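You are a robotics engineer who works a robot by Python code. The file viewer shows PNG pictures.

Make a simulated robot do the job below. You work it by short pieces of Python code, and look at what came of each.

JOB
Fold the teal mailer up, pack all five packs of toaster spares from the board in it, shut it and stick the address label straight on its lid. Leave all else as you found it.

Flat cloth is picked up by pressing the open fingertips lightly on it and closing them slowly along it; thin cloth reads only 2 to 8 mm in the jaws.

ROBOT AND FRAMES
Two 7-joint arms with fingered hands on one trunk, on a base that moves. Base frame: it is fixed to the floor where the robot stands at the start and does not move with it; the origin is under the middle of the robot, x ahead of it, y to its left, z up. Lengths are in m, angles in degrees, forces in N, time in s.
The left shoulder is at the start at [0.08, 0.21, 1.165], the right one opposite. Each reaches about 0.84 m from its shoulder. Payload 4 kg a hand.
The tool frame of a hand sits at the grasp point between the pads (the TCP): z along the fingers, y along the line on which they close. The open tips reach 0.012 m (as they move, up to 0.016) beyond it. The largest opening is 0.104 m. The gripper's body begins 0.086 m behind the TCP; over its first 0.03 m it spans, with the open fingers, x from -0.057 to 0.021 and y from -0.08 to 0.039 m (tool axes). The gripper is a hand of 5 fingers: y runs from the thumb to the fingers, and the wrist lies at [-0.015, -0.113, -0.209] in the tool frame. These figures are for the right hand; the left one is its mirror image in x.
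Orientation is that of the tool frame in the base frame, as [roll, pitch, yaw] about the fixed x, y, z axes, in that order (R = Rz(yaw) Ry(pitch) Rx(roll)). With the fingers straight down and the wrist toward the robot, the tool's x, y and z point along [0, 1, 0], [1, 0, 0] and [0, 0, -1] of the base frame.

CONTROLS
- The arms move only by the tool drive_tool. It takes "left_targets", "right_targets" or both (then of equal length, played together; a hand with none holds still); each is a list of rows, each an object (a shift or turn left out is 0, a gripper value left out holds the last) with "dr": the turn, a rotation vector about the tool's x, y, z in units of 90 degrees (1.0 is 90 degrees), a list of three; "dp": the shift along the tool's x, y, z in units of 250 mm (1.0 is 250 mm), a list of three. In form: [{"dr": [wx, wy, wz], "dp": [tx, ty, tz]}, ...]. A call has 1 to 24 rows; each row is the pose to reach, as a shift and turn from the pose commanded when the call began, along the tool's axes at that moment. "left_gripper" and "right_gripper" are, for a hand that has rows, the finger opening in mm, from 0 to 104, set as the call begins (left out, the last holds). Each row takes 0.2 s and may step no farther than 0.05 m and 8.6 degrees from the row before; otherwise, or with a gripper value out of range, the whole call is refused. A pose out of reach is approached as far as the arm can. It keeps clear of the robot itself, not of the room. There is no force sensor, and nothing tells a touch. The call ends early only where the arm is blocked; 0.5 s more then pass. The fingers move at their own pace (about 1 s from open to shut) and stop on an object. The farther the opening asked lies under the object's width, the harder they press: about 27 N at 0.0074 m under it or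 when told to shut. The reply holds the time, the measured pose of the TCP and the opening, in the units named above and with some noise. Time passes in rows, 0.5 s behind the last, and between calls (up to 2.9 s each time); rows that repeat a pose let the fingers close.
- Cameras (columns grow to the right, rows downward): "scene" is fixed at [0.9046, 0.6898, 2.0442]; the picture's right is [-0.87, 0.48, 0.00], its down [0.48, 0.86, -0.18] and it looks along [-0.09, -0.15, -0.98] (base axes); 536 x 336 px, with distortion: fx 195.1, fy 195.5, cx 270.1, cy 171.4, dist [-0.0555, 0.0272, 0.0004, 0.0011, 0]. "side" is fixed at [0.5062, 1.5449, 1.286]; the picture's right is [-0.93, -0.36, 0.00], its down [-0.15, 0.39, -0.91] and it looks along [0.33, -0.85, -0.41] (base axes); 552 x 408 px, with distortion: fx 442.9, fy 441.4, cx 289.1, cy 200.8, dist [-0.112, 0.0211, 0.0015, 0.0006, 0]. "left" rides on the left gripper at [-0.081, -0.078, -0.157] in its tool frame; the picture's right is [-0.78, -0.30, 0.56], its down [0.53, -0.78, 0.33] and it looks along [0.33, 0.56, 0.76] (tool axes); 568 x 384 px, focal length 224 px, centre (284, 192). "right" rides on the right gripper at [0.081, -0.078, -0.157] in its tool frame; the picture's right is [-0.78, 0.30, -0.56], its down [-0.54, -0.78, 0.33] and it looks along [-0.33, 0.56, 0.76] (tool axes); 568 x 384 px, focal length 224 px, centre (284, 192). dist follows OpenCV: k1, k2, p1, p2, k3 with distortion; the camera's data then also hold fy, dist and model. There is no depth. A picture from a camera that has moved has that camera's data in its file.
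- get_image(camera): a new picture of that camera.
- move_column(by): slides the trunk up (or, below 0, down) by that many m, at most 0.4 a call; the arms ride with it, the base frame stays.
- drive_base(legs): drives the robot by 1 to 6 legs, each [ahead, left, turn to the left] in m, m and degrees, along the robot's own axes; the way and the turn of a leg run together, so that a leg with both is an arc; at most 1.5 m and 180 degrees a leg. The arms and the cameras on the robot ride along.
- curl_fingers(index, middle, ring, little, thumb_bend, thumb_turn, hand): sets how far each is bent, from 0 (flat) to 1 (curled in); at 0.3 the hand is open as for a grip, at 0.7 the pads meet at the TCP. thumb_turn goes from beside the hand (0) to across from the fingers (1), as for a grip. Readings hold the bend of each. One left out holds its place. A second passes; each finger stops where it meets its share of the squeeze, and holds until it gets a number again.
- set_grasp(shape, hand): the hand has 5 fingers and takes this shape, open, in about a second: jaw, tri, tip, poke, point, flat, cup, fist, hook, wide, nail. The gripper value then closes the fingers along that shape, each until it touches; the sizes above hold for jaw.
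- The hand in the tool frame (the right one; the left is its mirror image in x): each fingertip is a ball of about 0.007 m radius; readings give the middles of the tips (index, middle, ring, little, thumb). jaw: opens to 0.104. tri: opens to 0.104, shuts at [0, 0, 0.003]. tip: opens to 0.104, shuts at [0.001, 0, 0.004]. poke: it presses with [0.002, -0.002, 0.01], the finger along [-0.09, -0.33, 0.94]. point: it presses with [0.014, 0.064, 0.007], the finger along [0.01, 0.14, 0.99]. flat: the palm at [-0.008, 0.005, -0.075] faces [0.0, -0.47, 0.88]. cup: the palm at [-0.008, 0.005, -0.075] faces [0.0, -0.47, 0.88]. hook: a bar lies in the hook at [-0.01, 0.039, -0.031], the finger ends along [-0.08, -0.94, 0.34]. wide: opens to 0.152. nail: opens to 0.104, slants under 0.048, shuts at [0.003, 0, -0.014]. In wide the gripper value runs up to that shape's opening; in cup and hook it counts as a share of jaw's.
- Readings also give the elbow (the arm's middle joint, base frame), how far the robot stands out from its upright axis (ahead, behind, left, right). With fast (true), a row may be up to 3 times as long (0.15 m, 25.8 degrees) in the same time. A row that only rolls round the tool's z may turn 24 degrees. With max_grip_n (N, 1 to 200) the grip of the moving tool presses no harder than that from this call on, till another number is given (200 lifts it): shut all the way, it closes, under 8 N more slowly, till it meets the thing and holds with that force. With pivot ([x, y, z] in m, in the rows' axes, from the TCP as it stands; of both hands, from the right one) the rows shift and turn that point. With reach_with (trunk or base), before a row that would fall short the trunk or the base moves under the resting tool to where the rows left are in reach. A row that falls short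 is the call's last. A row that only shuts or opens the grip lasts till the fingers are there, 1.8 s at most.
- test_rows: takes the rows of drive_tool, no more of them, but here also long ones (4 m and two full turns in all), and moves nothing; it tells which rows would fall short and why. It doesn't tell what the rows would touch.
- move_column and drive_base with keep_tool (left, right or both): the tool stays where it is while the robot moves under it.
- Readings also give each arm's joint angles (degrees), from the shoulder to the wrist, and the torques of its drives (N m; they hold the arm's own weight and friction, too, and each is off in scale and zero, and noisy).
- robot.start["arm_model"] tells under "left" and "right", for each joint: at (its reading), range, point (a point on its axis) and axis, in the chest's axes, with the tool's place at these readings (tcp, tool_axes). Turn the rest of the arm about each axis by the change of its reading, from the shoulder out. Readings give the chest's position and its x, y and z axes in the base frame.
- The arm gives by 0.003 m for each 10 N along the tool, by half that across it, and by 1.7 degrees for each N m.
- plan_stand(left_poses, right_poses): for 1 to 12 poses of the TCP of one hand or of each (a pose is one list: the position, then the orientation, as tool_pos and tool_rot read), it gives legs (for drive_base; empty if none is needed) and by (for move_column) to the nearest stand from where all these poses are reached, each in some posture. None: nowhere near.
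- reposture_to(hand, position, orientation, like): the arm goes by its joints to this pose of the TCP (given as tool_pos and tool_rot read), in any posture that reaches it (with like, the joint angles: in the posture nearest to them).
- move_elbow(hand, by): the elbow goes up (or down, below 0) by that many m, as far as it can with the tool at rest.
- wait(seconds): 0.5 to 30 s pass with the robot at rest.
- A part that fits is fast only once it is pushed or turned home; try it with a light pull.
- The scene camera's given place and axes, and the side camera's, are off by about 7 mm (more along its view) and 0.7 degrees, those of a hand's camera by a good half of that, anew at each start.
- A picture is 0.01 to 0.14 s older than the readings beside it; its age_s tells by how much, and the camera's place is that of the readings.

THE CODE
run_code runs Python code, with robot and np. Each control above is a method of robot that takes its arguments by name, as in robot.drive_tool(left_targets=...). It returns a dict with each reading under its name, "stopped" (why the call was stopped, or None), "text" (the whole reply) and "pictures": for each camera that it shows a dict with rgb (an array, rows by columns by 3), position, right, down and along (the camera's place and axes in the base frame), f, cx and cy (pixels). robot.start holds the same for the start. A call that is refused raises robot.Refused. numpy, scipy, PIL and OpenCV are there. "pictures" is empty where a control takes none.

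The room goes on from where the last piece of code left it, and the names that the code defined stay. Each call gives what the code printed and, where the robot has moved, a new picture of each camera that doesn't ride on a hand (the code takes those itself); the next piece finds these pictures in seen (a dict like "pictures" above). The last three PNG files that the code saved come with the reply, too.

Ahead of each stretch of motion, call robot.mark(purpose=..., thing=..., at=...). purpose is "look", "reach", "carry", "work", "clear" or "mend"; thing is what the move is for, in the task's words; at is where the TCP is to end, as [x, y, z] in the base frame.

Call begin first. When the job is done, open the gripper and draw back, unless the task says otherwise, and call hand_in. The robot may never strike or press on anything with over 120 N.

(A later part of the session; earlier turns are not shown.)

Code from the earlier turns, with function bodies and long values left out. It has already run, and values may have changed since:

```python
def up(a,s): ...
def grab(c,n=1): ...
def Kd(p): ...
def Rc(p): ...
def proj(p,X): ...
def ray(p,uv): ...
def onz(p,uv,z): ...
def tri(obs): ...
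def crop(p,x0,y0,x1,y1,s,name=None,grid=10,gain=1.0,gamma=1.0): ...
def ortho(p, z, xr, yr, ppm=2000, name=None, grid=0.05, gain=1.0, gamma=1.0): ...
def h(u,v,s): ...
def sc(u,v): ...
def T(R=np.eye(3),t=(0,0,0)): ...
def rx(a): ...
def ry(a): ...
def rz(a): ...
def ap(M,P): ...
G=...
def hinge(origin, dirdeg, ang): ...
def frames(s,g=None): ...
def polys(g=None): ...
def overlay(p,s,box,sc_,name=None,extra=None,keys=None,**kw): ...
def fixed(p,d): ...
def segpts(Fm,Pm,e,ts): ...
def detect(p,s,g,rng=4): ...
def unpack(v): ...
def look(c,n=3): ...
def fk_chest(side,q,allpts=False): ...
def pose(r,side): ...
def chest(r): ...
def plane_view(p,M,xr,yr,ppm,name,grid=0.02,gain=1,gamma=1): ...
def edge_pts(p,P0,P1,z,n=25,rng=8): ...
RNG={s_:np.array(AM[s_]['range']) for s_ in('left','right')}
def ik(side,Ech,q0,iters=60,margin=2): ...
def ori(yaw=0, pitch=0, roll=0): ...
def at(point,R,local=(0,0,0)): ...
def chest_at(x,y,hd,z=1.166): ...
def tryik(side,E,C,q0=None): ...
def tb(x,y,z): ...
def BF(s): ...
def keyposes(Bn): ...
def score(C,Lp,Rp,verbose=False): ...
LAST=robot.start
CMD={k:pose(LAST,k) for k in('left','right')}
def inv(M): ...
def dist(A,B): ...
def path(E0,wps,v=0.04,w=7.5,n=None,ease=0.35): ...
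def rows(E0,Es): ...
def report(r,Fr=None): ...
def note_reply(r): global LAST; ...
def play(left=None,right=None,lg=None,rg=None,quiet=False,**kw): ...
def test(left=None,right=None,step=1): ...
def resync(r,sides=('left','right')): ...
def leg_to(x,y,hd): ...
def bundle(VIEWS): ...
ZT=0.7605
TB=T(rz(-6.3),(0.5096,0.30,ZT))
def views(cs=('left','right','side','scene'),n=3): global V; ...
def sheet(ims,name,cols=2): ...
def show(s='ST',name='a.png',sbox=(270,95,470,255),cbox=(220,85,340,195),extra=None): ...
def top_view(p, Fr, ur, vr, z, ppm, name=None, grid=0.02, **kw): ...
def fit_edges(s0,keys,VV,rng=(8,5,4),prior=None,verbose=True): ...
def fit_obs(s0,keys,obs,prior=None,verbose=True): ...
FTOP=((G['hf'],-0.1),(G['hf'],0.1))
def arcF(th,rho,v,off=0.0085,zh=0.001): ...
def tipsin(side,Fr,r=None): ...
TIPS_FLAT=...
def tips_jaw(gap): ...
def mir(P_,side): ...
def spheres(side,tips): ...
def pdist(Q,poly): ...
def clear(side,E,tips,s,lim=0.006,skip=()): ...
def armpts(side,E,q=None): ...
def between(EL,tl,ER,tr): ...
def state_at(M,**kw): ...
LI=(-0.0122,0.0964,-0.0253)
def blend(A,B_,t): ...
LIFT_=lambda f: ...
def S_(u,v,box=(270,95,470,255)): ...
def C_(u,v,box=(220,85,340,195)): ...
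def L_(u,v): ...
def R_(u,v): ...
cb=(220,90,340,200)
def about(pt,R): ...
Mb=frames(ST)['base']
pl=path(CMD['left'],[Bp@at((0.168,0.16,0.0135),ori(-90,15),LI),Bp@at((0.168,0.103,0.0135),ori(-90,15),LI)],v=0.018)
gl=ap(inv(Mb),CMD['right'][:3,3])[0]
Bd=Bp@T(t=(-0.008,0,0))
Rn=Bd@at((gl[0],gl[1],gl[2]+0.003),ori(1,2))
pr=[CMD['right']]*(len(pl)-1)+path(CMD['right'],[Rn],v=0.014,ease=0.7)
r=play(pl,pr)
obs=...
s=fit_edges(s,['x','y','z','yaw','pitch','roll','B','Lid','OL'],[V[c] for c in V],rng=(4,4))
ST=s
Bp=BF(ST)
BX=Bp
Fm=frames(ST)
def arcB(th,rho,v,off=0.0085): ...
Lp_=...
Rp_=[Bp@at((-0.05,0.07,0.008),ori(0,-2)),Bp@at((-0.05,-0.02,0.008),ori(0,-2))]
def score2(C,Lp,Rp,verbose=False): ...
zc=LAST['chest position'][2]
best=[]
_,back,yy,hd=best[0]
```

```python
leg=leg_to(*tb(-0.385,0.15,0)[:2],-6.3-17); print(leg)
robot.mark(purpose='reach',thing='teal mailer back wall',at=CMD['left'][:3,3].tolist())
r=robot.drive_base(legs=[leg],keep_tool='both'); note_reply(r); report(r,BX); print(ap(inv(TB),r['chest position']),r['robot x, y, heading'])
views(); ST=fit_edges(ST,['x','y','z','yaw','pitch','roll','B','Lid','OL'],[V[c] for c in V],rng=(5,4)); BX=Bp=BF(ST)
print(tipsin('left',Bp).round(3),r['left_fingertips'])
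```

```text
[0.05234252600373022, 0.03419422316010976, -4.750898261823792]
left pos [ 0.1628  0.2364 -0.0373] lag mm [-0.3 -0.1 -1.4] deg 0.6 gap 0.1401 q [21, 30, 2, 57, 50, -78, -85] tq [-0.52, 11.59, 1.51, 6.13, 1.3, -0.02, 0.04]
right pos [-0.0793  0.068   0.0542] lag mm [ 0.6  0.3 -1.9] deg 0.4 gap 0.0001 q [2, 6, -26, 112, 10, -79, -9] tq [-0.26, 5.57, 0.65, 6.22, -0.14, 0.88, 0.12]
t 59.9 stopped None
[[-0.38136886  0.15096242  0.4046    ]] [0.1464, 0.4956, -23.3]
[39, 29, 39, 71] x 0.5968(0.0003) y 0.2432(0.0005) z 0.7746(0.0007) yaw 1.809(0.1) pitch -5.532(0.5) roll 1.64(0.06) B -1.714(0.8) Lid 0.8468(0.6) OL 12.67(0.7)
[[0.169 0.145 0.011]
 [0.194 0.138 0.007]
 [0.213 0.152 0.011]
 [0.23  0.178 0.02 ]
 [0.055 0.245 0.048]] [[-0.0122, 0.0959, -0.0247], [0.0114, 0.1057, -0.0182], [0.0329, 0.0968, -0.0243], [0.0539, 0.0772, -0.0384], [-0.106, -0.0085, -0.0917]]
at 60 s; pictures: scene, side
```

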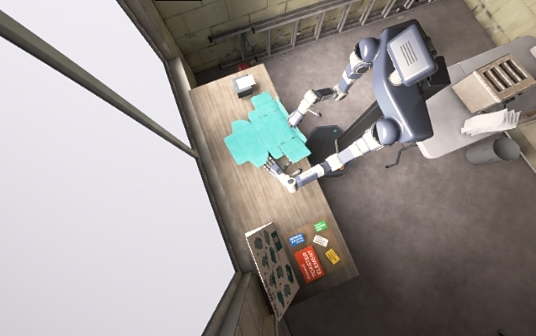

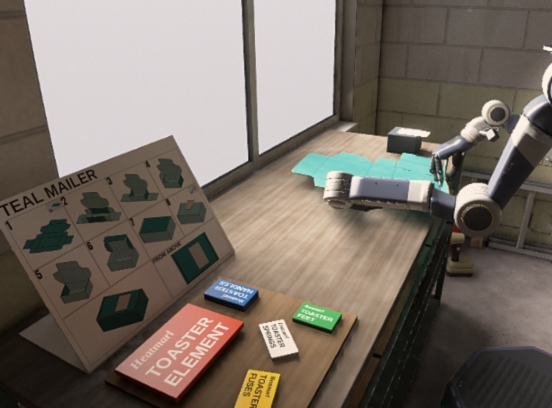

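```python
print(ap(inv(TB)@frames(ST)['base'],polys()['base']).round(3))
pr=path(CMD['right'],[T(t=(0,0,-0.009))@CMD['right']],n=3)
pl=[CMD['left']]+path(CMD['left'],[Bp@at((0.178,0.125,0.0145),ori(-86,15),LI),Bp@at((0.186,0.098,0.0145),ori(-92,15),LI)],v=0.010,w=2.5)
robot.mark(purpose='mend',thing='teal mailer back wall',at=pl[-1][:3,3].tolist())
r=play(pl,pr)
views(); s=fit_edges(dict(ST,OL=5),['x','y','z','yaw','pitch','roll','B','Lid','OL','WL'],[V[c] for c in V],rng=(8,5,4)); ST=s; BX=Bp=BF(ST)
print(tipsin('left',Bp).round(3),r['left_fingertips']); print(tipsin('right',frames(ST)['F']).round(4)); print(ap(inv(TB)@frames(ST)['base'],polys()['base']).round(3))
cb=(220,70,340,180); show(cbox=cb)
```

```text
[[ 0.035 -0.178  0.003]
 [ 0.186 -0.157  0.018]
 [ 0.151  0.084  0.025]
 [ 0.     0.063  0.01 ]]
reply: ["left joints allow a turn about the tool's z of: [10.0, -180.0]", "right joints allow a turn about the tool's z of: [90.0, -210.0]"]
left pos [ 0.2014  0.1848 -0.0366] lag mm [ 0.2  0.8 -1.7] deg 0.5 gap 0.1425 q [17, 48, 1, 29, 53, -77, -98] tq [-0.83, 13.52, 1.57, 6.09, 1.1, -0.25, -0.06]
right pos [-0.0781  0.0659  0.0485] lag mm [ 0.8 -1.3  1.4] deg 0.5 gap 0.0001 q [2, 5, -26, 112, 10, -77, -10] tq [-0.12, 3.08, 0.43, 3.14, -0.23, -0.1, 0.04]
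t 62.0 stopped None
[19, 21, 15, 74] x 0.5962(0.0004) y 0.2404(0.0005) z 0.7754(0.0008) yaw 0.3603(0.2) pitch -9.361(0.5) roll 0.1172(0.1) B 0.6129(0.8) Lid -7.28(0.7) OL 0.7492(0.4) WL 14.2(0.4)
[[0.184 0.107 0.012]
 [0.207 0.094 0.01 ]
 [0.229 0.105 0.012]
 [0.25  0.127 0.021]
 [0.091 0.23  0.038]] [[-0.0122, 0.0959, -0.0247], [0.011, 0.1075, -0.0189], [0.0329, 0.0968, -0.0243], [0.0539, 0.0772, -0.0384], [-0.1056, -0.0157, -0.0825]]
[[ 0.0416 -0.0731  0.005 ]
 [ 0.0424 -0.0555  0.0073]
 [ 0.0478 -0.0406  0.0067]
 [ 0.0569 -0.0256  0.0149]
 [ 0.0435 -0.0651 -0.0052]]
[[ 0.032 -0.179  0.002]
 [ 0.182 -0.162  0.027]
 [ 0.153  0.08   0.028]
 [ 0.004  0.062  0.003]]
at 62 s; pictures: scene, side, a.png
```

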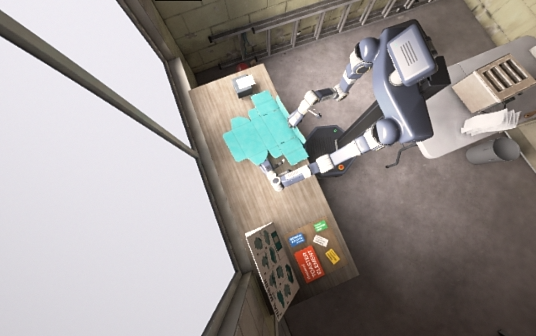

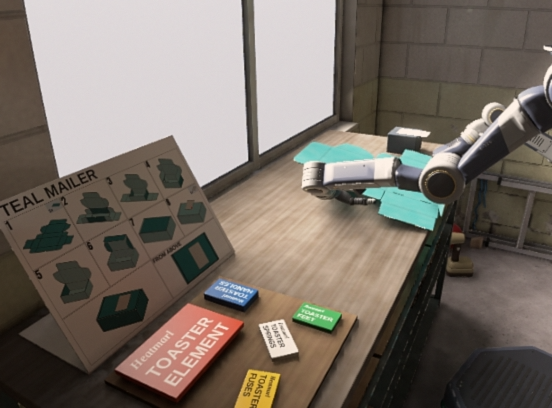

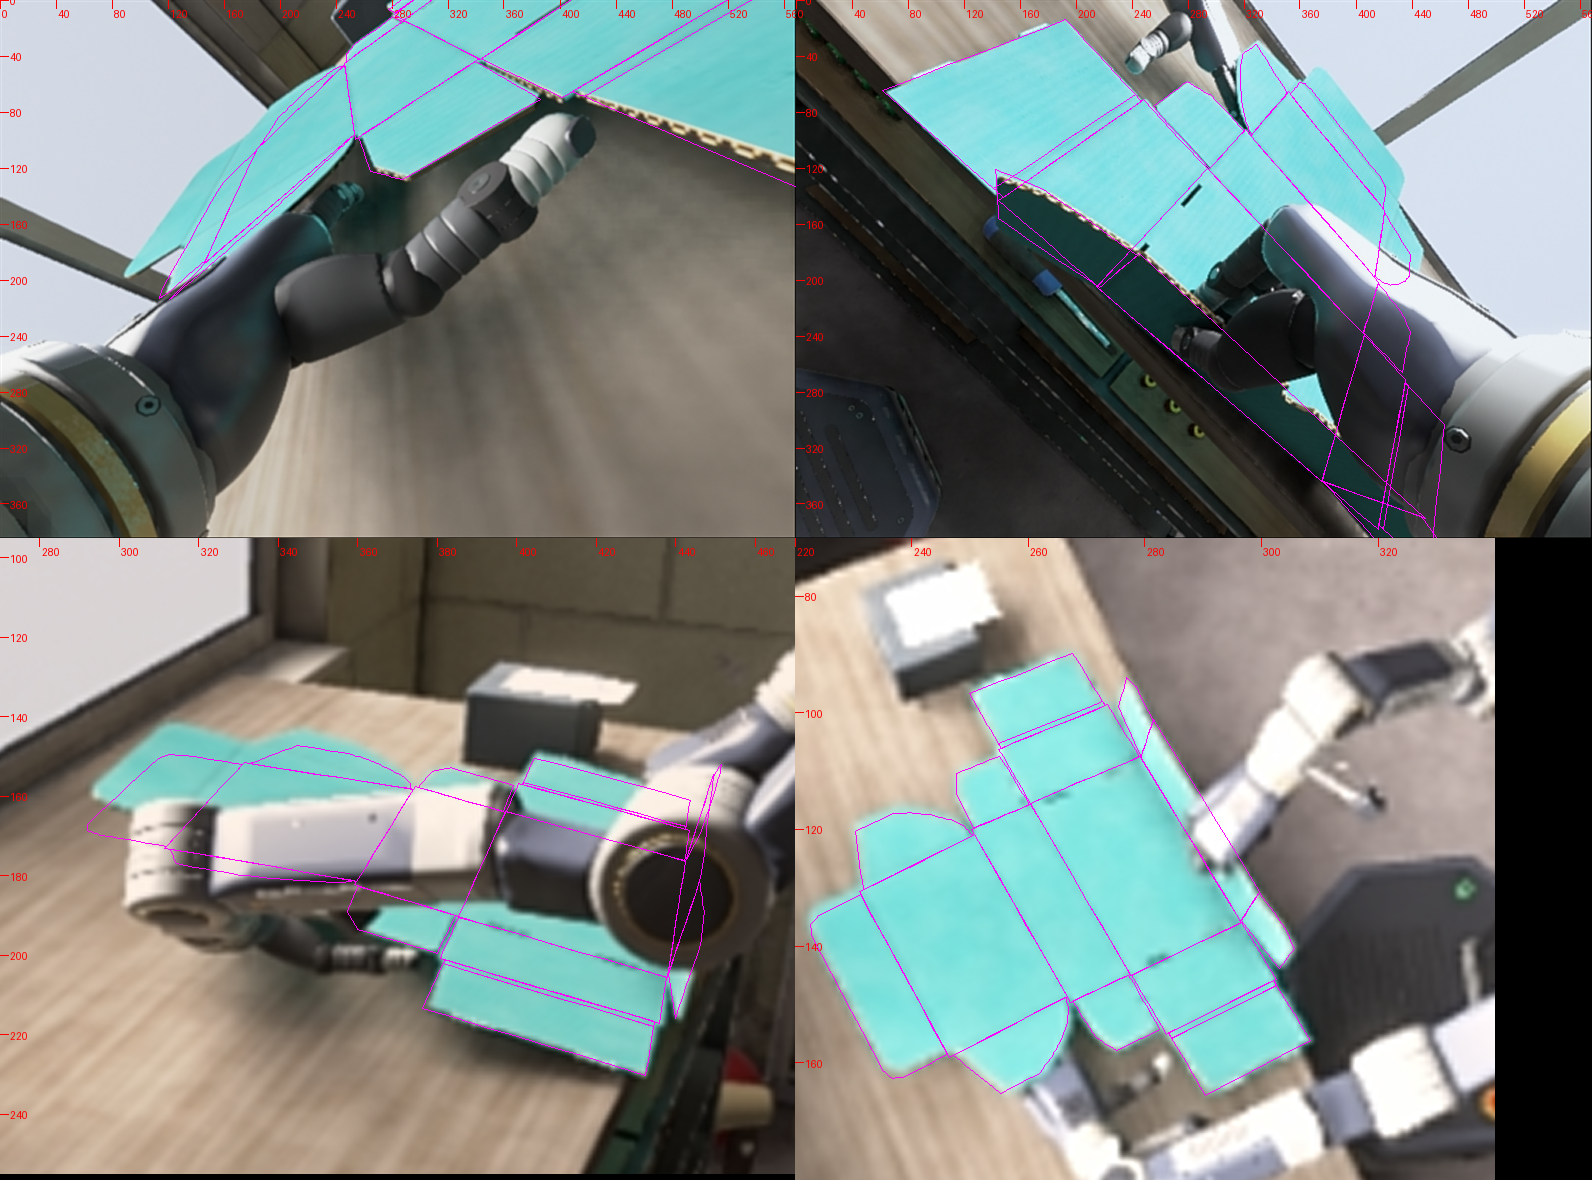

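```python
TL=mir(LAST['left_fingertips'],'left')
Bp=BF(ST)@T(t=(0.001,0,0)); BX=Bp
for gap,pt in((0.06,-2),(0.07,-2),(0.05,-2)):
    tj=tips_jaw(gap); E=Bp@at((-0.0765-0.0105,0.066,0.012+0.002-0.0045),ori(0,pt),tj[4]); 
    print(gap,pt,ap(inv(Bp)@E,tj).round(3)[[1,4]])
    for Ba in(115,122,130): print('   ',Ba,clear('right',E,tj,state_at(Bp,B=Ba,Lid=0,OL=0,WL=0,F=90),0.02,skip=('base',)))
for th,rho,hd,pt in((20,0.105,-92,15),(40,0.10,-93,14),(60,0.092,-94,13),(80,0.082,-94,12),(100,0.075,-93,11),(122,0.071,-92,10)):
    E2=Bp@at(arcB(th,rho,0.10),ori(hd,pt),LI); q,e,_=armpts('left',E2)
    print(th,clear('left',E2,TL,state_at(Bp,B=th,Lid=0,OL=0,WL=0,F=90),0.004),q.round(),round(e,4),between(E2,TL,E,tj))
```

```text
0.06 -2 [[-0.012  0.055  0.005]
 [-0.087  0.066  0.009]]
    115 F/thumb:-12 table/middleT:-2 table/indexT:-2 F/thumbT:1 table/thumbT:2 table/ringT:2 table/middle2:7
    122 F/thumb:-12 table/middleT:-2 table/indexT:-2 F/thumbT:1 table/thumbT:2 table/ringT:2 table/middle2:7
    130 F/thumb:-12 table/middleT:-2 table/indexT:-2 Tk/wrist:-1 F/thumbT:1 table/thumbT:2 table/ringT:2
0.07 -2 [[-0.002  0.055  0.005]
 [-0.087  0.066  0.009]]
    115 F/thumb:-16 table/middleT:-3 table/indexT:-2 table/ringT:1 F/thumbT:1 table/thumbT:2 table/middle2:6
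    122 F/thumb:-16 table/middleT:-3 table/indexT:-2 table/ringT:1 F/thumbT:1 table/thumbT:2 table/middle2:6
    130 F/thumb:-16 Tk/wrist:-6 table/middleT:-3 table/indexT:-2 Tk/flange:-1 table/ringT:1 F/thumbT:1
0.05 -2 [[-0.022  0.055  0.006]
 [-0.087  0.066  0.009]]
    115 F/thumb:-9 table/middleT:-2 table/indexT:-1 F/thumbT:1 table/thumbT:2 table/ringT:2 table/middle2:7
    122 F/thumb:-9 table/middleT:-2 table/indexT:-1 F/thumbT:1 table/thumbT:2 table/ringT:2 table/middle2:7
    130 F/thumb:-9 table/middleT:-2 table/indexT:-1 F/thumbT:1 table/thumbT:2 table/ringT:2 Tk/wrist:4
20 WL/little1:-9 WL/ring1:-9 WL/middle1:-9 WL/index2:-7 Lid/index2:-4 WL/palm:-3 WL/middle2:-2 [ 16.  49.   0.  29.  53. -79. -96.] 0.0 L forearm - R camera 161 mm
40 WL/index2:-8 WL/middle1:-8 WL/index1:-5 WL/palm:-4 Lid/index2:-3 WL/ring1:0 Lid/indexT:1 [ 16.  45.  -1.  43.  52. -85. -88.] 0.0 L indexT - R middle1 149 mm
60 WL/index1:-10 WL/index2:-6 Lid/index2:-1 Lid/indexT:0 [ 16.  40.  -2.  55.  51. -89. -83.] 0.0 L indexT - R middle1 124 mm
80 WL/index1:-2 WL/index2:0 Lid/index2:0 Lid/indexT:0 B/indexT:0 B/index2:3 [ 15.  34.  -2.  66.  50. -92. -78.] 0.0001 L indexT - R middle1 97 mm
100 B/indexT:0 Lid/indexT:1 B/index2:1 Lid/index2:1 WL/index2:2 [ 15.  28.  -3.  74.  49. -92. -75.] 0.0 L indexT - R middle1 73 mm
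122 B/indexT:0 B/index2:3 Lid/indexT:3 Lid/index2:4 [ 14.  23.  -3.  81.  47. -92. -73.] 0.0 L indexT - R index1 49 mm
at 62 s; pictures: none, as the robot has not moved
```

```python
tj=tips_jaw(0.05)
RH=at((-0.0765-0.0105,0.068,0.0085),ori(0,-5),tj[4]); print(ap(RH,tj).round(4))
pr=path(CMD['right'],[Bp@T(t=(-0.004,0,0.025))@RH,Bp@RH],v=[0.012,0.007])
robot.mark(purpose='work',thing='teal mailer base',at=pr[-1][:3,3].tolist())
r=play(right=pr,rg=50)
views(); s=fit_edges(dict(ST,pitch=0,z=0.762,B=20,Lid=0,F=95),['x','y','yaw'],[V[c] for c in ('scene','right')],rng=(5,4))
s=fit_edges(s,['x','y','z','yaw','pitch','roll','B','Lid','WL'],[V[c] for c in V],rng=(8,5,4)); ST=s; BX=Bp=BF(ST)
print(tipsin('left',Bp).round(3)); print(tipsin('right',Bp).round(4)); show(cbox=cb)
```

```text
[[-0.0223  0.074   0.0018]
 [-0.0224  0.057   0.0014]
 [-0.021   0.0405  0.0053]
 [-0.0201  0.0255  0.0206]
 [-0.087   0.068   0.0085]]
reply: ["right joints allow a turn about the tool's z of: [80.0, -190.0]"]
left pos [ 0.1954  0.1913 -0.0359] lag mm [-0.7 -0.5 -1. ] deg 0.6 gap 0.1424 q [17, 48, 1, 28, 53, -77, -98] tq [-0.23, 15.47, 1.83, 5.67, 1.28, 0.19, -0.07]
right pos [-0.051   0.0677  0.0179] lag mm [ 2.5 -0.3  5.8] deg 1.2 gap 0.0493 q [-3, 12, -28, 100, 2, -78, 9] tq [-0.38, 2.79, 0.17, 1.73, 0.02, -0.42, 0.09]
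t 63.9 stopped None
[72, 12] x 0.6017(0.0009) y 0.2282(0.0005) yaw -2.762(0.2)
[38, 30, 24, 77] x 0.6087(0.0003) y 0.231(0.0003) z 0.7666(0.0006) yaw -4.599(0.07) pitch -2.559(0.5) roll 0.1225(0.08) B 7.605(1) Lid 1.039(0.7) WL 18.32(3)
[[0.16  0.129 0.013]
 [0.19  0.125 0.005]
 [0.205 0.13  0.014]
 [0.224 0.156 0.022]
 [0.056 0.245 0.037]]
[[-0.0396  0.0797  0.013 ]
 [-0.0375  0.0632  0.012 ]
 [-0.0348  0.0469  0.0162]
 [-0.0297  0.0329  0.0282]
 [-0.1023  0.0688  0.0167]]
at 64 s; pictures: scene, side, a.png
```

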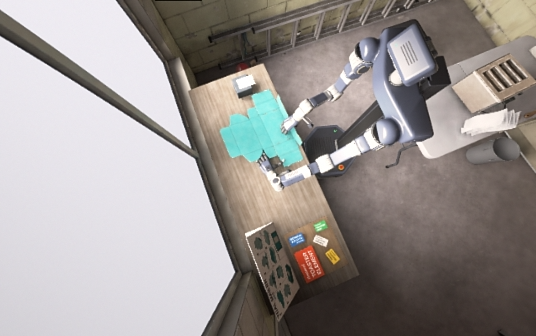

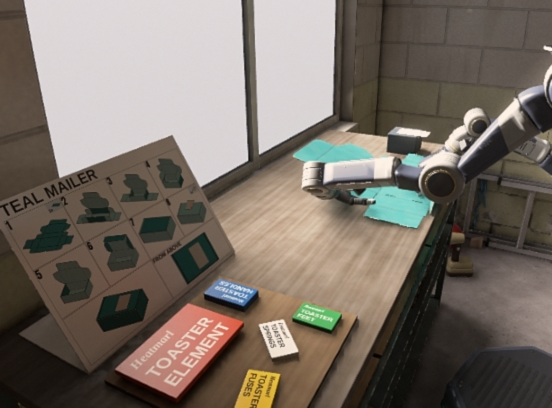

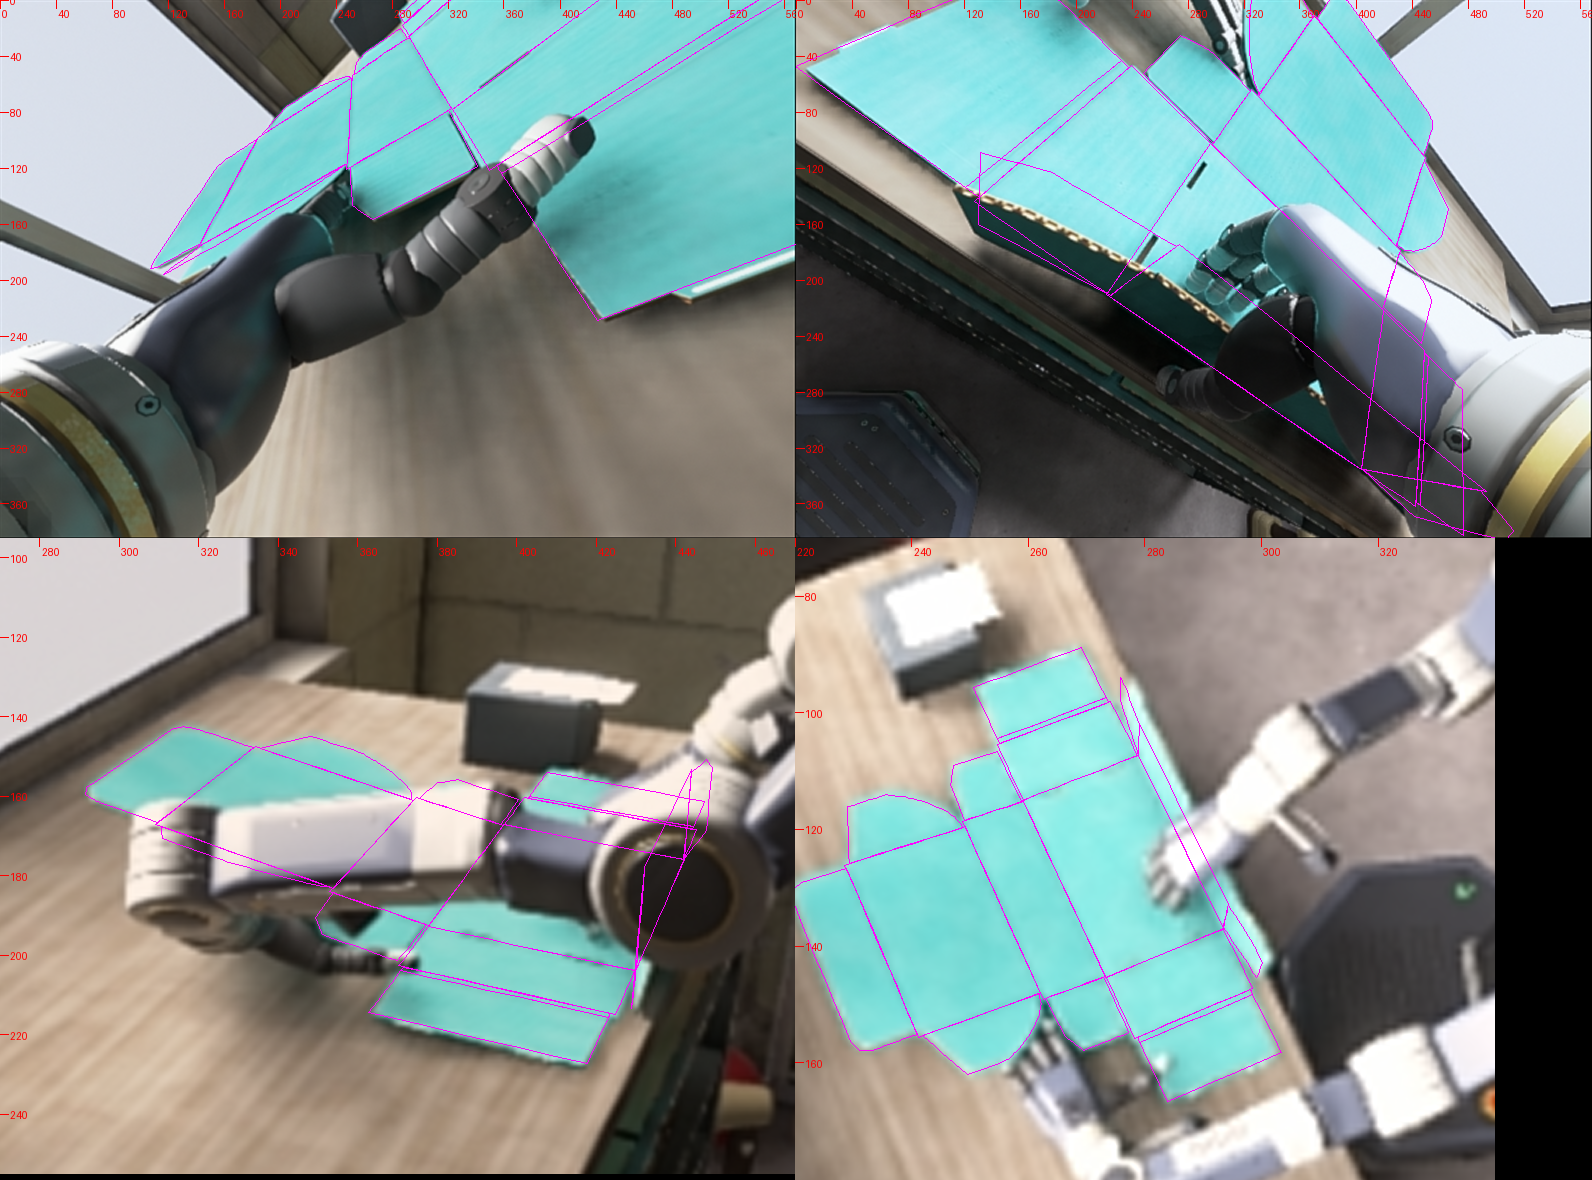

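```python
pr=path(CMD['right'],[T(t=(0.002,0,-0.007))@CMD['right']],n=3)
pl=[CMD['left']]*3+path(CMD['left'],[Bp@at((0.172,0.118,0.0145),ori(-84,16),LI),Bp@at((0.176,0.096,0.017),ori(-82,18),LI)],v=0.008,w=2)
test(pl)
robot.mark(purpose='reach',thing='teal mailer back wall',at=pl[-1][:3,3].tolist())
r=play(pl,pr)
views(); s=fit_edges(dict(ST,pitch=0,z=0.762,B=15),['x','y','z','yaw','pitch','B','Lid','WL'],[V[c] for c in V],rng=(8,5,4)); ST=s; BX=Bp=BF(ST)
print(tipsin('left',Bp).round(3)); print(tipsin('right',Bp).round(4)); show(cbox=cb)
```

```text
left every row is in reach
left fingertips at the last pose, as now bent (base frame): [[0.792, 0.313, 0.775], [0.816, 0.3, 0.78], [0.837, 0.313, 0.775], [0.856, 0.339, 0.782], [0.69, 0.43, 0.793]]
reply: ["left joints allow a turn about the tool's z of: [10.0, -170.0]", "right joints allow a turn about the tool's z of: [180.0, -190.0]"]
left pos [ 0.1778  0.1811 -0.0377] lag mm [ 1.4  0.4 -0.8] deg 0.8 gap 0.1423 q [13, 49, 3, 25, 55, -70, -97] tq [-2.47, 14.91, 1.95, 6.4, 1.99, -0.54, -0.08]
right pos [-0.065   0.0698  0.0164] lag mm [ 4.4 -1.9 11.3] deg 2.2 gap 0.0512 q [-3, 12, -28, 100, 1, -76, 9] tq [-1.9, -1.07, -1.37, -2.84, 1.16, -1.65, 0.1]
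t 66.6 stopped None
[34, 31, 28, 75] x 0.6067(0.0003) y 0.2244(0.0004) z 0.7605(0.0004) yaw -11.37(0.08) pitch -0.5069(0.4) B 11.07(0.8) Lid 1.35(0.6) WL 25.05(2)
[[0.166 0.124 0.011]
 [0.198 0.125 0.005]
 [0.21  0.133 0.015]
 [0.224 0.162 0.023]
 [0.042 0.218 0.034]]
[[-0.0408  0.0814  0.0106]
 [-0.0383  0.0641  0.0105]
 [-0.0354  0.0479  0.0154]
 [-0.029   0.0346  0.0276]
 [-0.105   0.062   0.0145]]
at 67 s; pictures: scene, side, a.png
```

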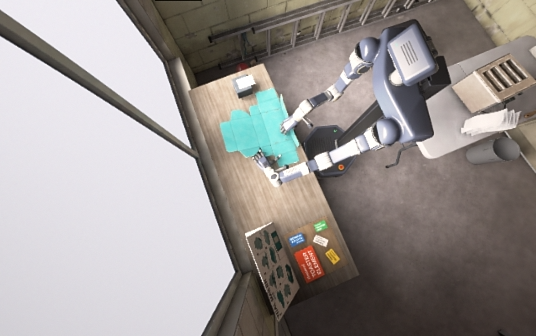

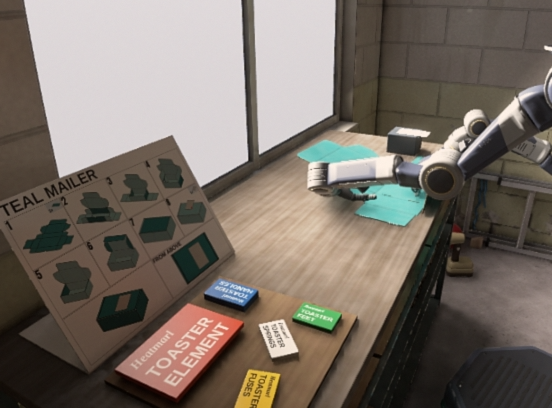

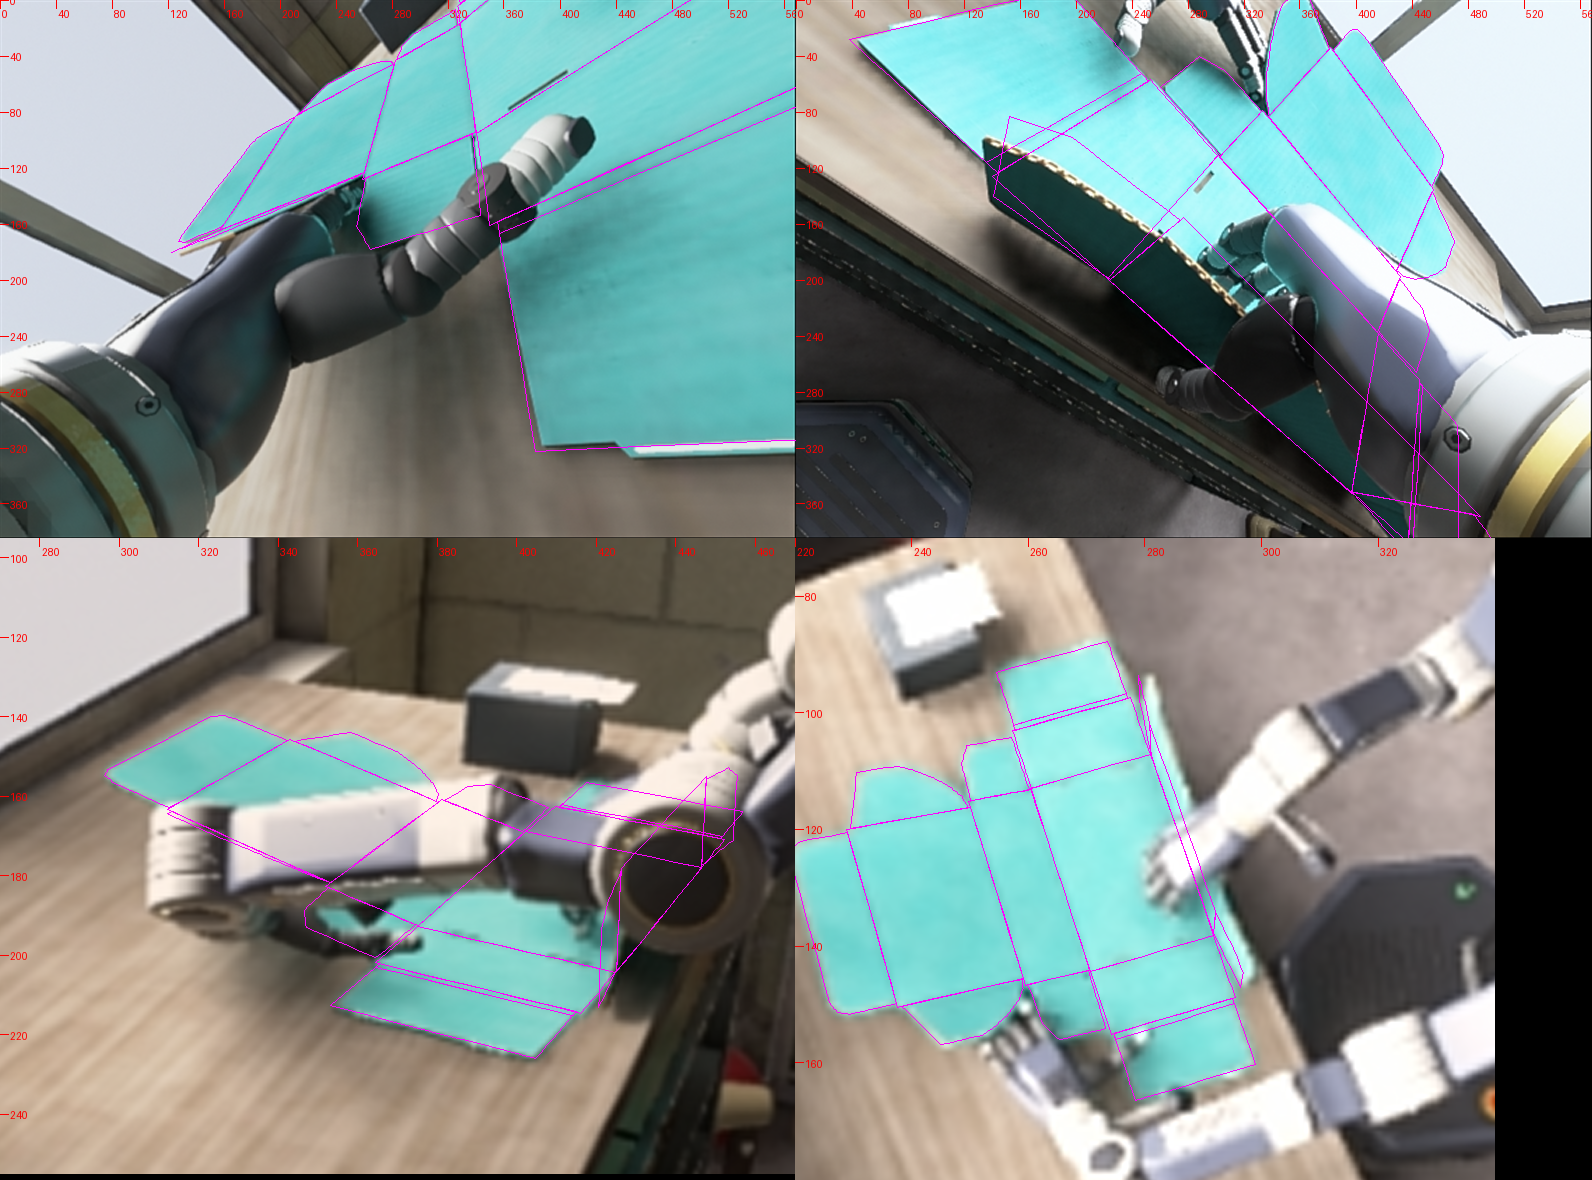

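```python
TL=mir(LAST['left_fingertips'],'left'); TL[:4]=TIPS_FLAT[:4]; print(LAST['left_fingertips'])
print('cmd index',ap(inv(Bp)@CMD['left'],LI),np.degrees(np.arctan2(*(inv(Bp)@CMD['left'])[[1,0],1])))
W_=[(16,0.102,0.122,-77,21),(24,0.102,0.120,-80,24),(34,0.101,0.117,-84,27),(46,0.10,0.112,-88,27),(60,0.098,0.104,-90,24),(72,0.095,0.097,-90,20)]
q=None
for th,rho,v,hd,pt in W_:
    E2=Bp@at(arcB(th,rho,v),ori(hd,pt),LI); q,e,pts=armpts('left',E2,q); q[3]=max(q[3],10)
    print(th,clear('left',E2,TL,state_at(Bp,B=th,Lid=1,OL=0,WL=15,F=90),0.004),q.round(),round(e,4),ap(inv(TB),pts[3]).round(2))
```

```text
[[-0.0115, 0.0939, -0.0217], [0.0198, 0.0996, -0.0131], [0.0329, 0.0983, -0.0237], [0.0539, 0.0772, -0.0384], [-0.1064, -0.016, -0.0815]]
cmd index [[0.16411794 0.12291446 0.017     ]] -75.22612969345302
16 WL/index2:-1 WL/middle1:2 WL/indexT:3 [  14.   59.    5.   10.   59.  -67. -109.] 0.0033 [[0.   0.31 0.24]]
24 WL/index2:0 WL/index1:2 WL/indexT:2 Lid/indexT:4 [  14.   60.    5.   10.   61.  -70. -111.] 0.0094 [[0.   0.32 0.24]]
34 WL/indexT:1 WL/index2:1 WL/index1:2 Lid/indexT:2 [  14.   60.    5.   10.   63.  -74. -113.] 0.0154 [[0.   0.32 0.24]]
46 Lid/indexT:0 WL/indexT:0 WL/index2:1 WL/index1:2 Lid/index2:3 [  14.   62.    3.   10.   63.  -78. -112.] 0.0136 [[0.01 0.31 0.25]]
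60 WL/index2:-1 Lid/index2:-1 Lid/indexT:0 WL/index1:2 WL/indexT:3 [  13.   62.    1.   10.   61.  -81. -108.] 0.0001 [[0.01 0.31 0.25]]
72 WL/index2:-1 Lid/index2:-1 Lid/indexT:0 WL/index1:2 [ 12.  52.  -2.  31.  58. -86. -95.] 0.0 [[-0.02  0.31  0.21]]
at 67 s; pictures: none, as the robot has not moved
```

```python
Lp_=[Bp@at(arcB(th,rho,v),ori(hd,pt),LI) for th,rho,v,hd,pt in W_]+[Bp@at(arcB(122,0.072,0.10),ori(-90,10),LI),
     Bp@at((0.085,0.17,0.035),ori(-90,5),LI),Bp@at((-0.09,0.17,0.035),ori(-80,5),LI),Bp@at((-0.06,0.27,0.012),ori(-80,10),LI),Bp@at((0,0.118,0.03),ori(-90)),Bp@at((0,0.14,0.15),ori(-90,10))]
Rp_=[CMD['right'],Bp@at((-0.05,-0.02,0.008),ori(0,-2))]
C0_=chest(LAST)
for dz in(-0.07,-0.1): print(dz,score2(T(t=(0,0,dz))@C0_,Lp_,Rp_,dz==-0.1))
for back,yy,hd in((0.37,0.17,-28),(0.36,0.15,-25),(0.38,0.18,-33)): print(back,yy,hd,score2(TB@T(rz(hd),(-back,yy,0.405)),Lp_,Rp_,hd==-28))
```

```text
-0.07 4.064552191172737
left 0.000 [ 13  53   3  34  56 -80 -87] [[-0.02, 0.31, 0.11], [0.28, 0.3, 0.12]]
left 0.000 [ 14  56   4  29  58 -82 -91] [[-0.01, 0.31, 0.12], [0.29, 0.31, 0.12]]
left 0.000 [ 14  60   4  23  60 -85 -95] [[0.0, 0.31, 0.14], [0.3, 0.31, 0.12]]
left 0.000 [ 13  61   4  23  61 -88 -95] [[0.01, 0.31, 0.14], [0.31, 0.3, 0.14]]
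left 0.000 [ 12  59   2  34  59 -92 -89] [[-0.0, 0.31, 0.13], [0.3, 0.29, 0.16]]
left 0.000 [ 11  55   1  45  57 -95 -81] [[-0.01, 0.31, 0.12], [0.28, 0.28, 0.19]]
left 0.000 [  11   43   -4   70   51 -103  -70] [[-0.06, 0.31, 0.07], [0.21, 0.27, 0.21]]
left 0.000 [  18   50   -5   57   47 -103  -80] [[-0.03, 0.34, 0.1], [0.25, 0.32, 0.2]]
left 0.000 [  24   14   -6  112   48 -113  -62] [[-0.19, 0.34, 0.01], [0.04, 0.34, 0.2]]
left 0.000 [  54   20  -21   95   59 -113  -78] [[-0.18, 0.39, 0.02], [0.08, 0.45, 0.16]]
left 0.000 [ 16  45 -35  82  56 -94 -46] [[-0.05, 0.34, 0.08], [0.14, 0.16, 0.24]]
left 0.000 [  18   54  -25   87   69 -103  -39] [[-0.02, 0.34, 0.11], [0.15, 0.22, 0.34]]
right 0.000 [ -5  24 -27 107   6 -97  12] [[-0.27, -0.1, 0.02], [-0.06, -0.01, 0.22]]
right 0.000 [  4  23 -22 107   4 -93   9] [[-0.28, -0.11, 0.02], [-0.05, -0.09, 0.22]]
-0.1 3.881758505381369
left 0.000 [ 25  43   5  32  56 -75 -98] [[-0.01, 0.31, 0.17], [0.28, 0.3, 0.12]]
left 0.000 [  25   46    6   27   58  -78 -102] [[-0.0, 0.31, 0.18], [0.29, 0.31, 0.12]]
left 0.000 [  25   49    7   22   60  -81 -106] [[0.01, 0.31, 0.2], [0.3, 0.31, 0.12]]
left 0.000 [  25   50    6   24   60  -85 -105] [[0.01, 0.3, 0.2], [0.31, 0.3, 0.14]]
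left 0.000 [ 23  46   4  37  58 -89 -98] [[-0.0, 0.3, 0.18], [0.3, 0.29, 0.16]]
left 0.000 [ 22  41   2  49  55 -91 -90] [[-0.02, 0.3, 0.17], [0.28, 0.28, 0.19]]
left 0.000 [ 22  28  -2  73  48 -96 -80] [[-0.08, 0.31, 0.13], [0.21, 0.27, 0.21]]
left 0.000 [ 29  36  -1  60  43 -97 -90] [[-0.05, 0.32, 0.15], [0.25, 0.32, 0.2]]
left 0.000 [  31   -5    2  109   43 -100  -80] [[-0.25, 0.32, 0.11], [0.04, 0.34, 0.2]]
left 0.000 [  41    6   13   90   45 -110 -101] [[-0.19, 0.32, 0.11], [0.08, 0.45, 0.16]]
left 0.000 [ 12  23 -10  86  38 -93 -61] [[-0.11, 0.29, 0.12], [0.14, 0.16, 0.24]]
left 0.000 [  15   31   -4   97   51 -107  -54] [[-0.07, 0.29, 0.14], [0.15, 0.22, 0.34]]
right 0.000 [ -9  19 -32  92   6 -76   8] [[-0.33, -0.09, 0.12], [-0.06, -0.01, 0.22]]
right 0.000 [ -1  18 -27  90   5 -72   7] [[-0.33, -0.1, 0.11], [-0.05, -0.09, 0.22]]
0.37 0.17 -28 2.3882527309038486
0.36 0.15 -25 2.7192643692199385
0.38 0.18 -33 2.56564362690205
at 67 s; pictures: none, as the robot has not moved
```

```python
leg=leg_to(*tb(-0.365,0.168,0)[:2],-6.3-28); print(leg)
robot.mark(purpose='work',thing='teal mailer back wall',at=CMD['left'][:3,3].tolist())
r=robot.drive_base(legs=[leg],keep_tool='both'); note_reply(r); report(r,BX); print(ap(inv(TB),r['chest position']),r['robot x, y, heading'])
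views(); ST=fit_edges(ST,['x','y','yaw','B'],[V[c] for c in V],rng=(5,4)); BX=Bp=BF(ST); print(tipsin('left',Bp).round(3))
pl=path(CMD['left'],[Bp@at(arcB(th,rho,v),ori(hd,pt),LI) for th,rho,v,hd,pt in W_],v=0.011,w=3,ease=0.3)
test(pl)
```

```text
[0.010968934245760347, 0.019215984749694125, -11.008872034083144]
left pos [ 0.1535  0.207  -0.038 ] lag mm [-1.1 -0.1 -1.1] deg 0.8 gap 0.1426 q [24, 35, 5, 47, 52, -77, -91] tq [-0.88, 12.73, 1.25, 6.33, 1.94, -0.48, -0.16]
right pos [-0.0719  0.0687  0.0162] lag mm [ 4.9 -1.2 11.1] deg 2.3 gap 0.0508 q [-9, 17, -32, 95, 5, -75, 8] tq [-1.97, -0.7, -1.37, -2.41, 1.04, -2.24, 0.05]
t 69.4 stopped None
[[-0.36323759  0.16443339  0.4041    ]] [0.1656, 0.5035, -34.4]
[38, 32, 30, 75] x 0.6049(0.0002) y 0.2242(0.0004) yaw -12.17(0.08) B 10.81(0.05)
[[0.163 0.125 0.014]
 [0.187 0.12  0.014]
 [0.207 0.135 0.015]
 [0.221 0.165 0.022]
 [0.038 0.219 0.034]]
left every row is in reach
left fingertips at the last pose, as now bent (base frame): [[0.737, 0.293, 0.844], [0.756, 0.277, 0.844], [0.78, 0.282, 0.845], [0.806, 0.302, 0.852], [0.67, 0.434, 0.86]]
at 69 s; pictures: scene, side
```

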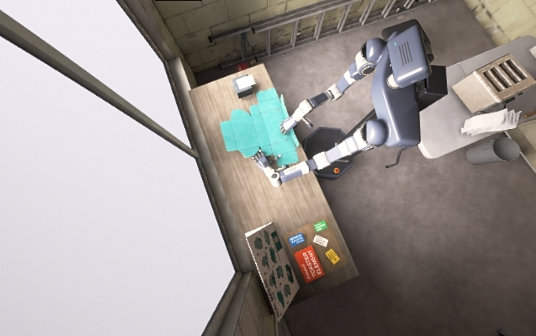

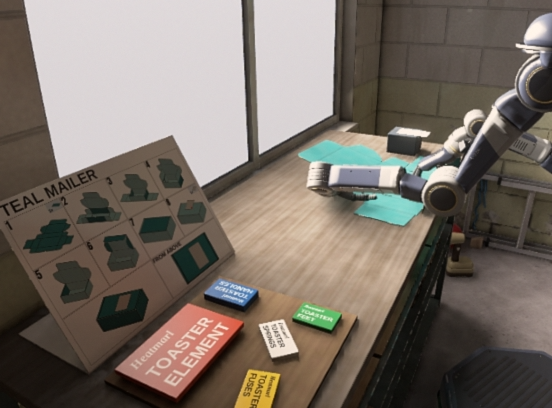

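```python
pl=path(CMD['left'],[Bp@at((0.176,0.124,0.0165),ori(-76,20),LI)]+[Bp@at(arcB(th,rho,v),ori(hd,pt),LI) for th,rho,v,hd,pt in W_[1:]],v=0.010,w=3,ease=0.3)
robot.mark(purpose='work',thing='teal mailer back wall',at=pl[-1][:3,3].tolist())
r=play(pl)
views(); ST=fit_edges(dict(ST,B=70,WL=20,pitch=0,z=0.762),['x','y','yaw','B','Lid'],[V[c] for c in V],rng=(10,8,5,4)); BX=Bp=BF(ST); print(tipsin('left',frames(ST)['B']).round(3)); print(tipsin('right',Bp).round(4))
show(cbox=cb,sbox=(290,70,490,230))
```

```text
reply: ["left joints allow a turn about the tool's z of: [60.0, -240.0]"]
left pos [0.1253 0.1782 0.0298] lag mm [-0.8 -0.7 -2.2] deg 0.9 gap 0.1408 q [22, 39, 3, 53, 54, -92, -89] tq [-2.78, 12.27, 0.74, 5.91, 1.82, -0.72, -0.23]
right pos [-0.0698  0.0679  0.0203] lag mm [ 6.2 -1.5 15.2] deg 3.2 gap 0.0503 q [-9, 17, -32, 96, 4, -75, 9] tq [-1.39, 5.08, 0.02, 2.11, 0.45, 0.71, 0.21]
t 72.5 stopped None
[7, 9, 7, 42] x 0.5995(0.0004) y 0.2188(0.0003) yaw -16.48(0.1) B 80.63(1) Lid -15.08(2)
[[ 0.084  0.113 -0.02 ]
 [ 0.09   0.102 -0.044]
 [ 0.095  0.113 -0.064]
 [ 0.105  0.139 -0.082]
 [ 0.086  0.227  0.086]]
[[-0.04    0.0845  0.0157]
 [-0.0376  0.0678  0.0152]
 [-0.0327  0.0516  0.0198]
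 [-0.0254  0.0388  0.0321]
 [-0.1026  0.0603  0.0191]]
at 73 s; pictures: scene, side, a.png
```

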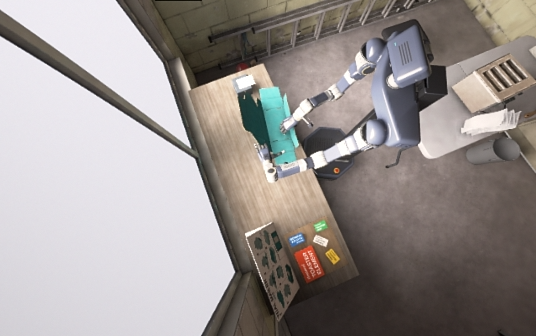

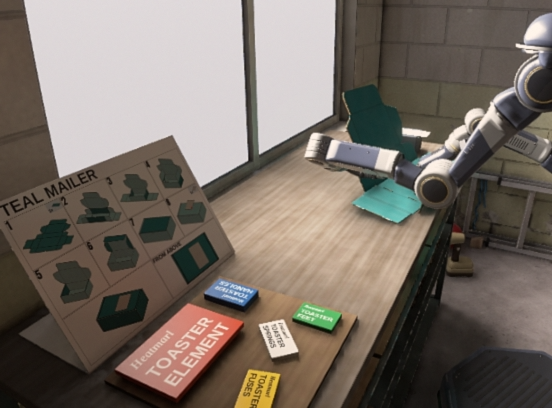

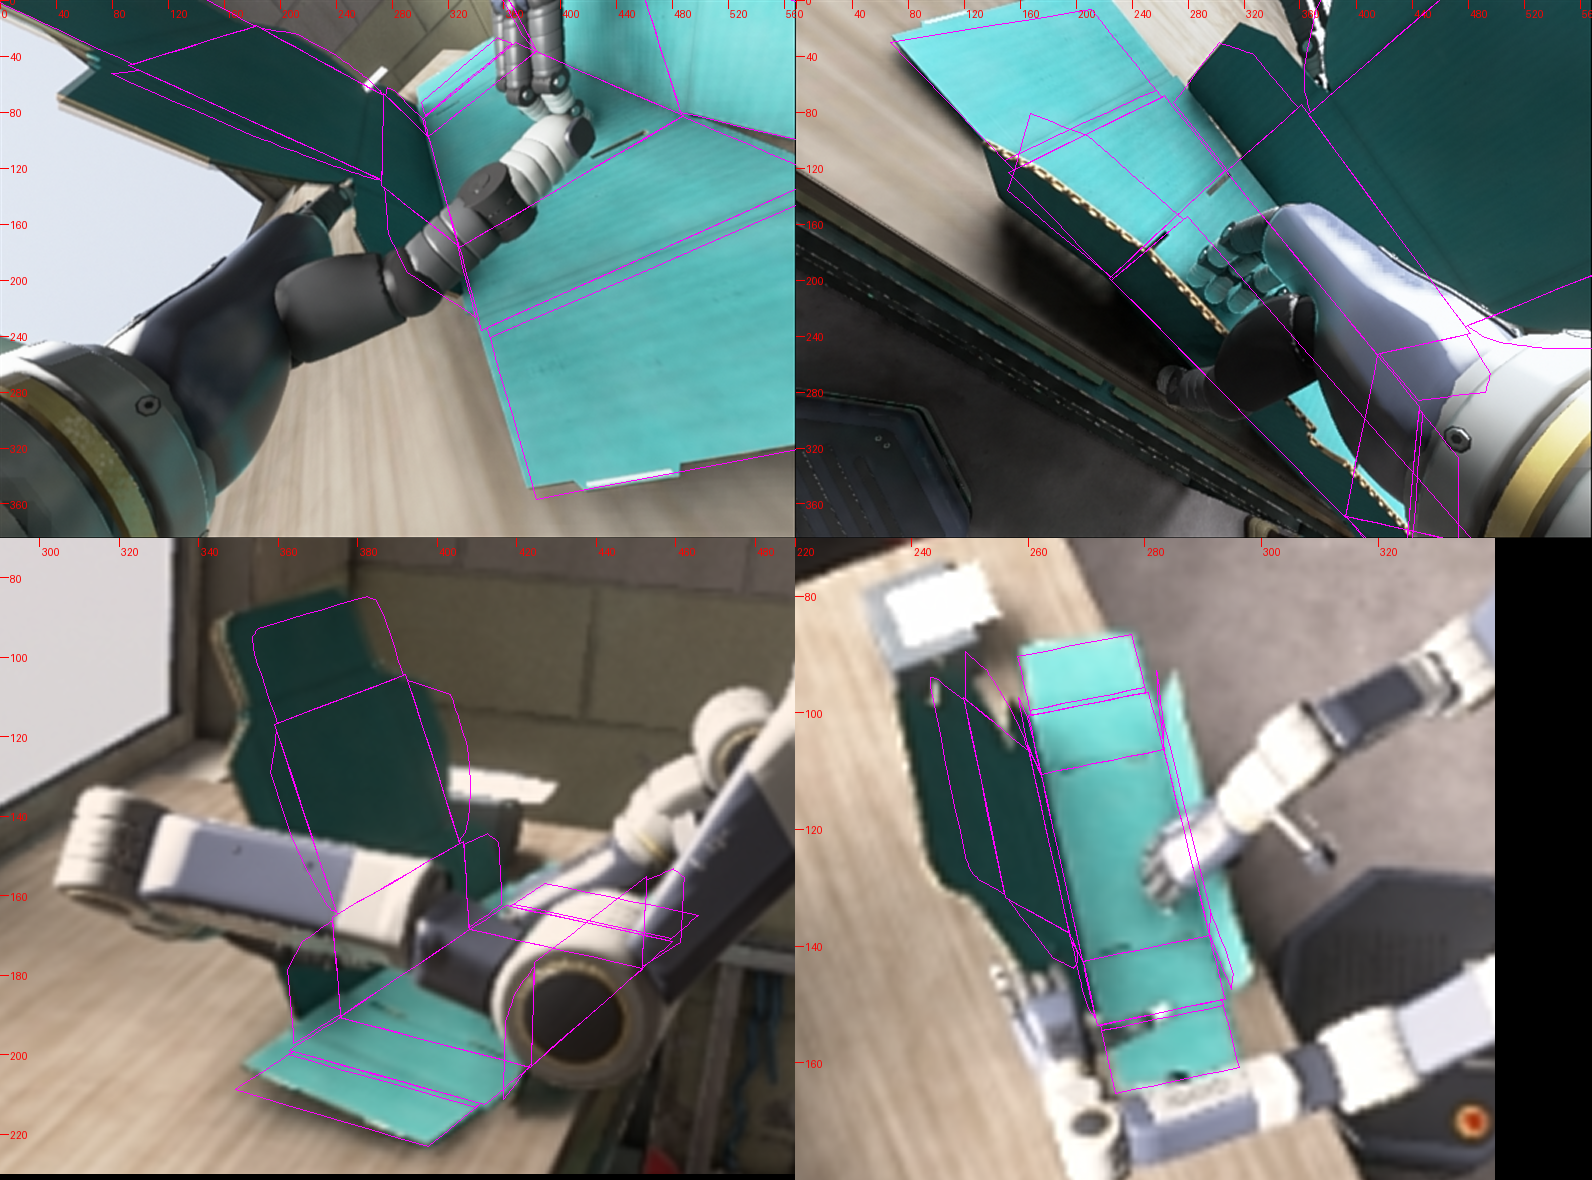

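```python
sb=(290,70,490,230)
obs=[(V['left'],'IL',(G['hi'],-G['ai']),L_(527,488)),(V['left'],'base',(-G['a'],G['b']),L_(682,114)),(V['left'],'WL',(G['lw'],-0.12),L_(57,97)),(V['left'],'WL',(G['lw'],-0.072),L_(210,163)),
 (V['left'],'BL',(G['le'],-0.0603),L_(360,243)),(V['right'],'IL',(G['hi'],G['ai']),R_(893,36)),(V['right'],'BL',(G['le'],-0.0603),R_(1241,25)),(V['right'],'base',(0.036,0.1145),R_(1217,182)),(V['right'],'base',(-0.04,0.1145),R_(1155,242)),
 (V['side'],'IL',(G['hi'],-G['ai']),S_(244,1063,sb)),(V['side'],'IL',(G['hi'],G['ai']),S_(428,1144,sb)),(V['side'],'Tk',((G['lt'],-0.05),(G['lt'],0.05)),S_(250,608,sb)),(V['side'],'Tk',((G['lt'],-0.05),(G['lt'],0.05)),S_(325,591,sb)),(V['side'],'Tk',((0,G['bt']),(0.05,G['bt'])),S_(228,680,sb)),
 (V['side'],'Tk',((0,-G['bt']),(0.05,-G['bt'])),S_(362,630,sb)),(V['scene'],'IR',(G['hi'],G['ai']),C_(1019,645,cb)),(V['scene'],'IR',(G['hi'],-G['ai']),C_(1135,632,cb)),(V['scene'],'Tk',((G['lt'],-0.05),(G['lt'],0.05)),C_(912,790,cb)),
 (V['right'],'F',FTOP,R_(1170,280)),(V['right'],'F',FTOP,R_(1370,478)),(V['right'],'FL',(G['le'],0.0603),R_(985,143))]
s=fit_obs(dict(ST,B=60,Lid=0,pitch=-6,z=0.77,F=85),['x','y','z','yaw','pitch','roll','B','Lid','WL','BL','F','FL'],obs,prior={'Lid':5,'BL':8,'FL':5}); ST=s; BX=Bp=BF(ST)
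print(tipsin('left',frames(ST)['Lid']).round(3)); print(tipsin('right',frames(ST)['base']).round(4)); print(ap(inv(TB)@frames(ST)['base'],polys()['base']).round(3))
print(clear('left',pose(LAST,'left'),mir(LAST['left_fingertips'],'left'),ST))
show(cbox=cb,sbox=sb)
```

```text
x 0.601(0.001) y 0.2183(0.0005) z 0.7729(0.002) yaw -15.59(0.3) pitch -7.3(1) roll 0.08584(0.6) B 46.07(5) Lid 15.1(6) WL 23.12(3) BL 20.44(2) F 82.72(1) FL -7.178(0.8) | res [-0.9  2.1 -0.5  0.   2.3  1.1 -8.9 -3.5  7.7  0.7 -5.7  4.6  3.4 -8.
  0.8  4.4  1.8  5.2 -0.9  0.3  1.3  0.  -0.7 -1.7 -2.2 -0.  -1.1  0.4
 -1.5  0.1  2.   0.8 -3.  -0.4 -0.6]
[[-0.009  0.112  0.011]
 [ 0.002  0.1   -0.012]
 [ 0.012  0.11  -0.031]
 [ 0.025  0.136 -0.046]
 [-0.028  0.227  0.113]]
[[-0.0395  0.0852  0.0083]
 [-0.0375  0.0684  0.0076]
 [-0.0323  0.0522  0.0116]
 [-0.0237  0.0393  0.0229]
 [-0.1016  0.0619  0.0197]]
[[ 0.005 -0.179  0.002]
 [ 0.155 -0.203  0.022]
 [ 0.194  0.037  0.022]
 [ 0.045  0.061  0.003]]
B/indexT:-1 WL/middle2:1 Lid/middle2:1 BL/index2:2 B/middle2:2 B/index2:2 WL/index2:3
at 73 s; pictures: a.png
```

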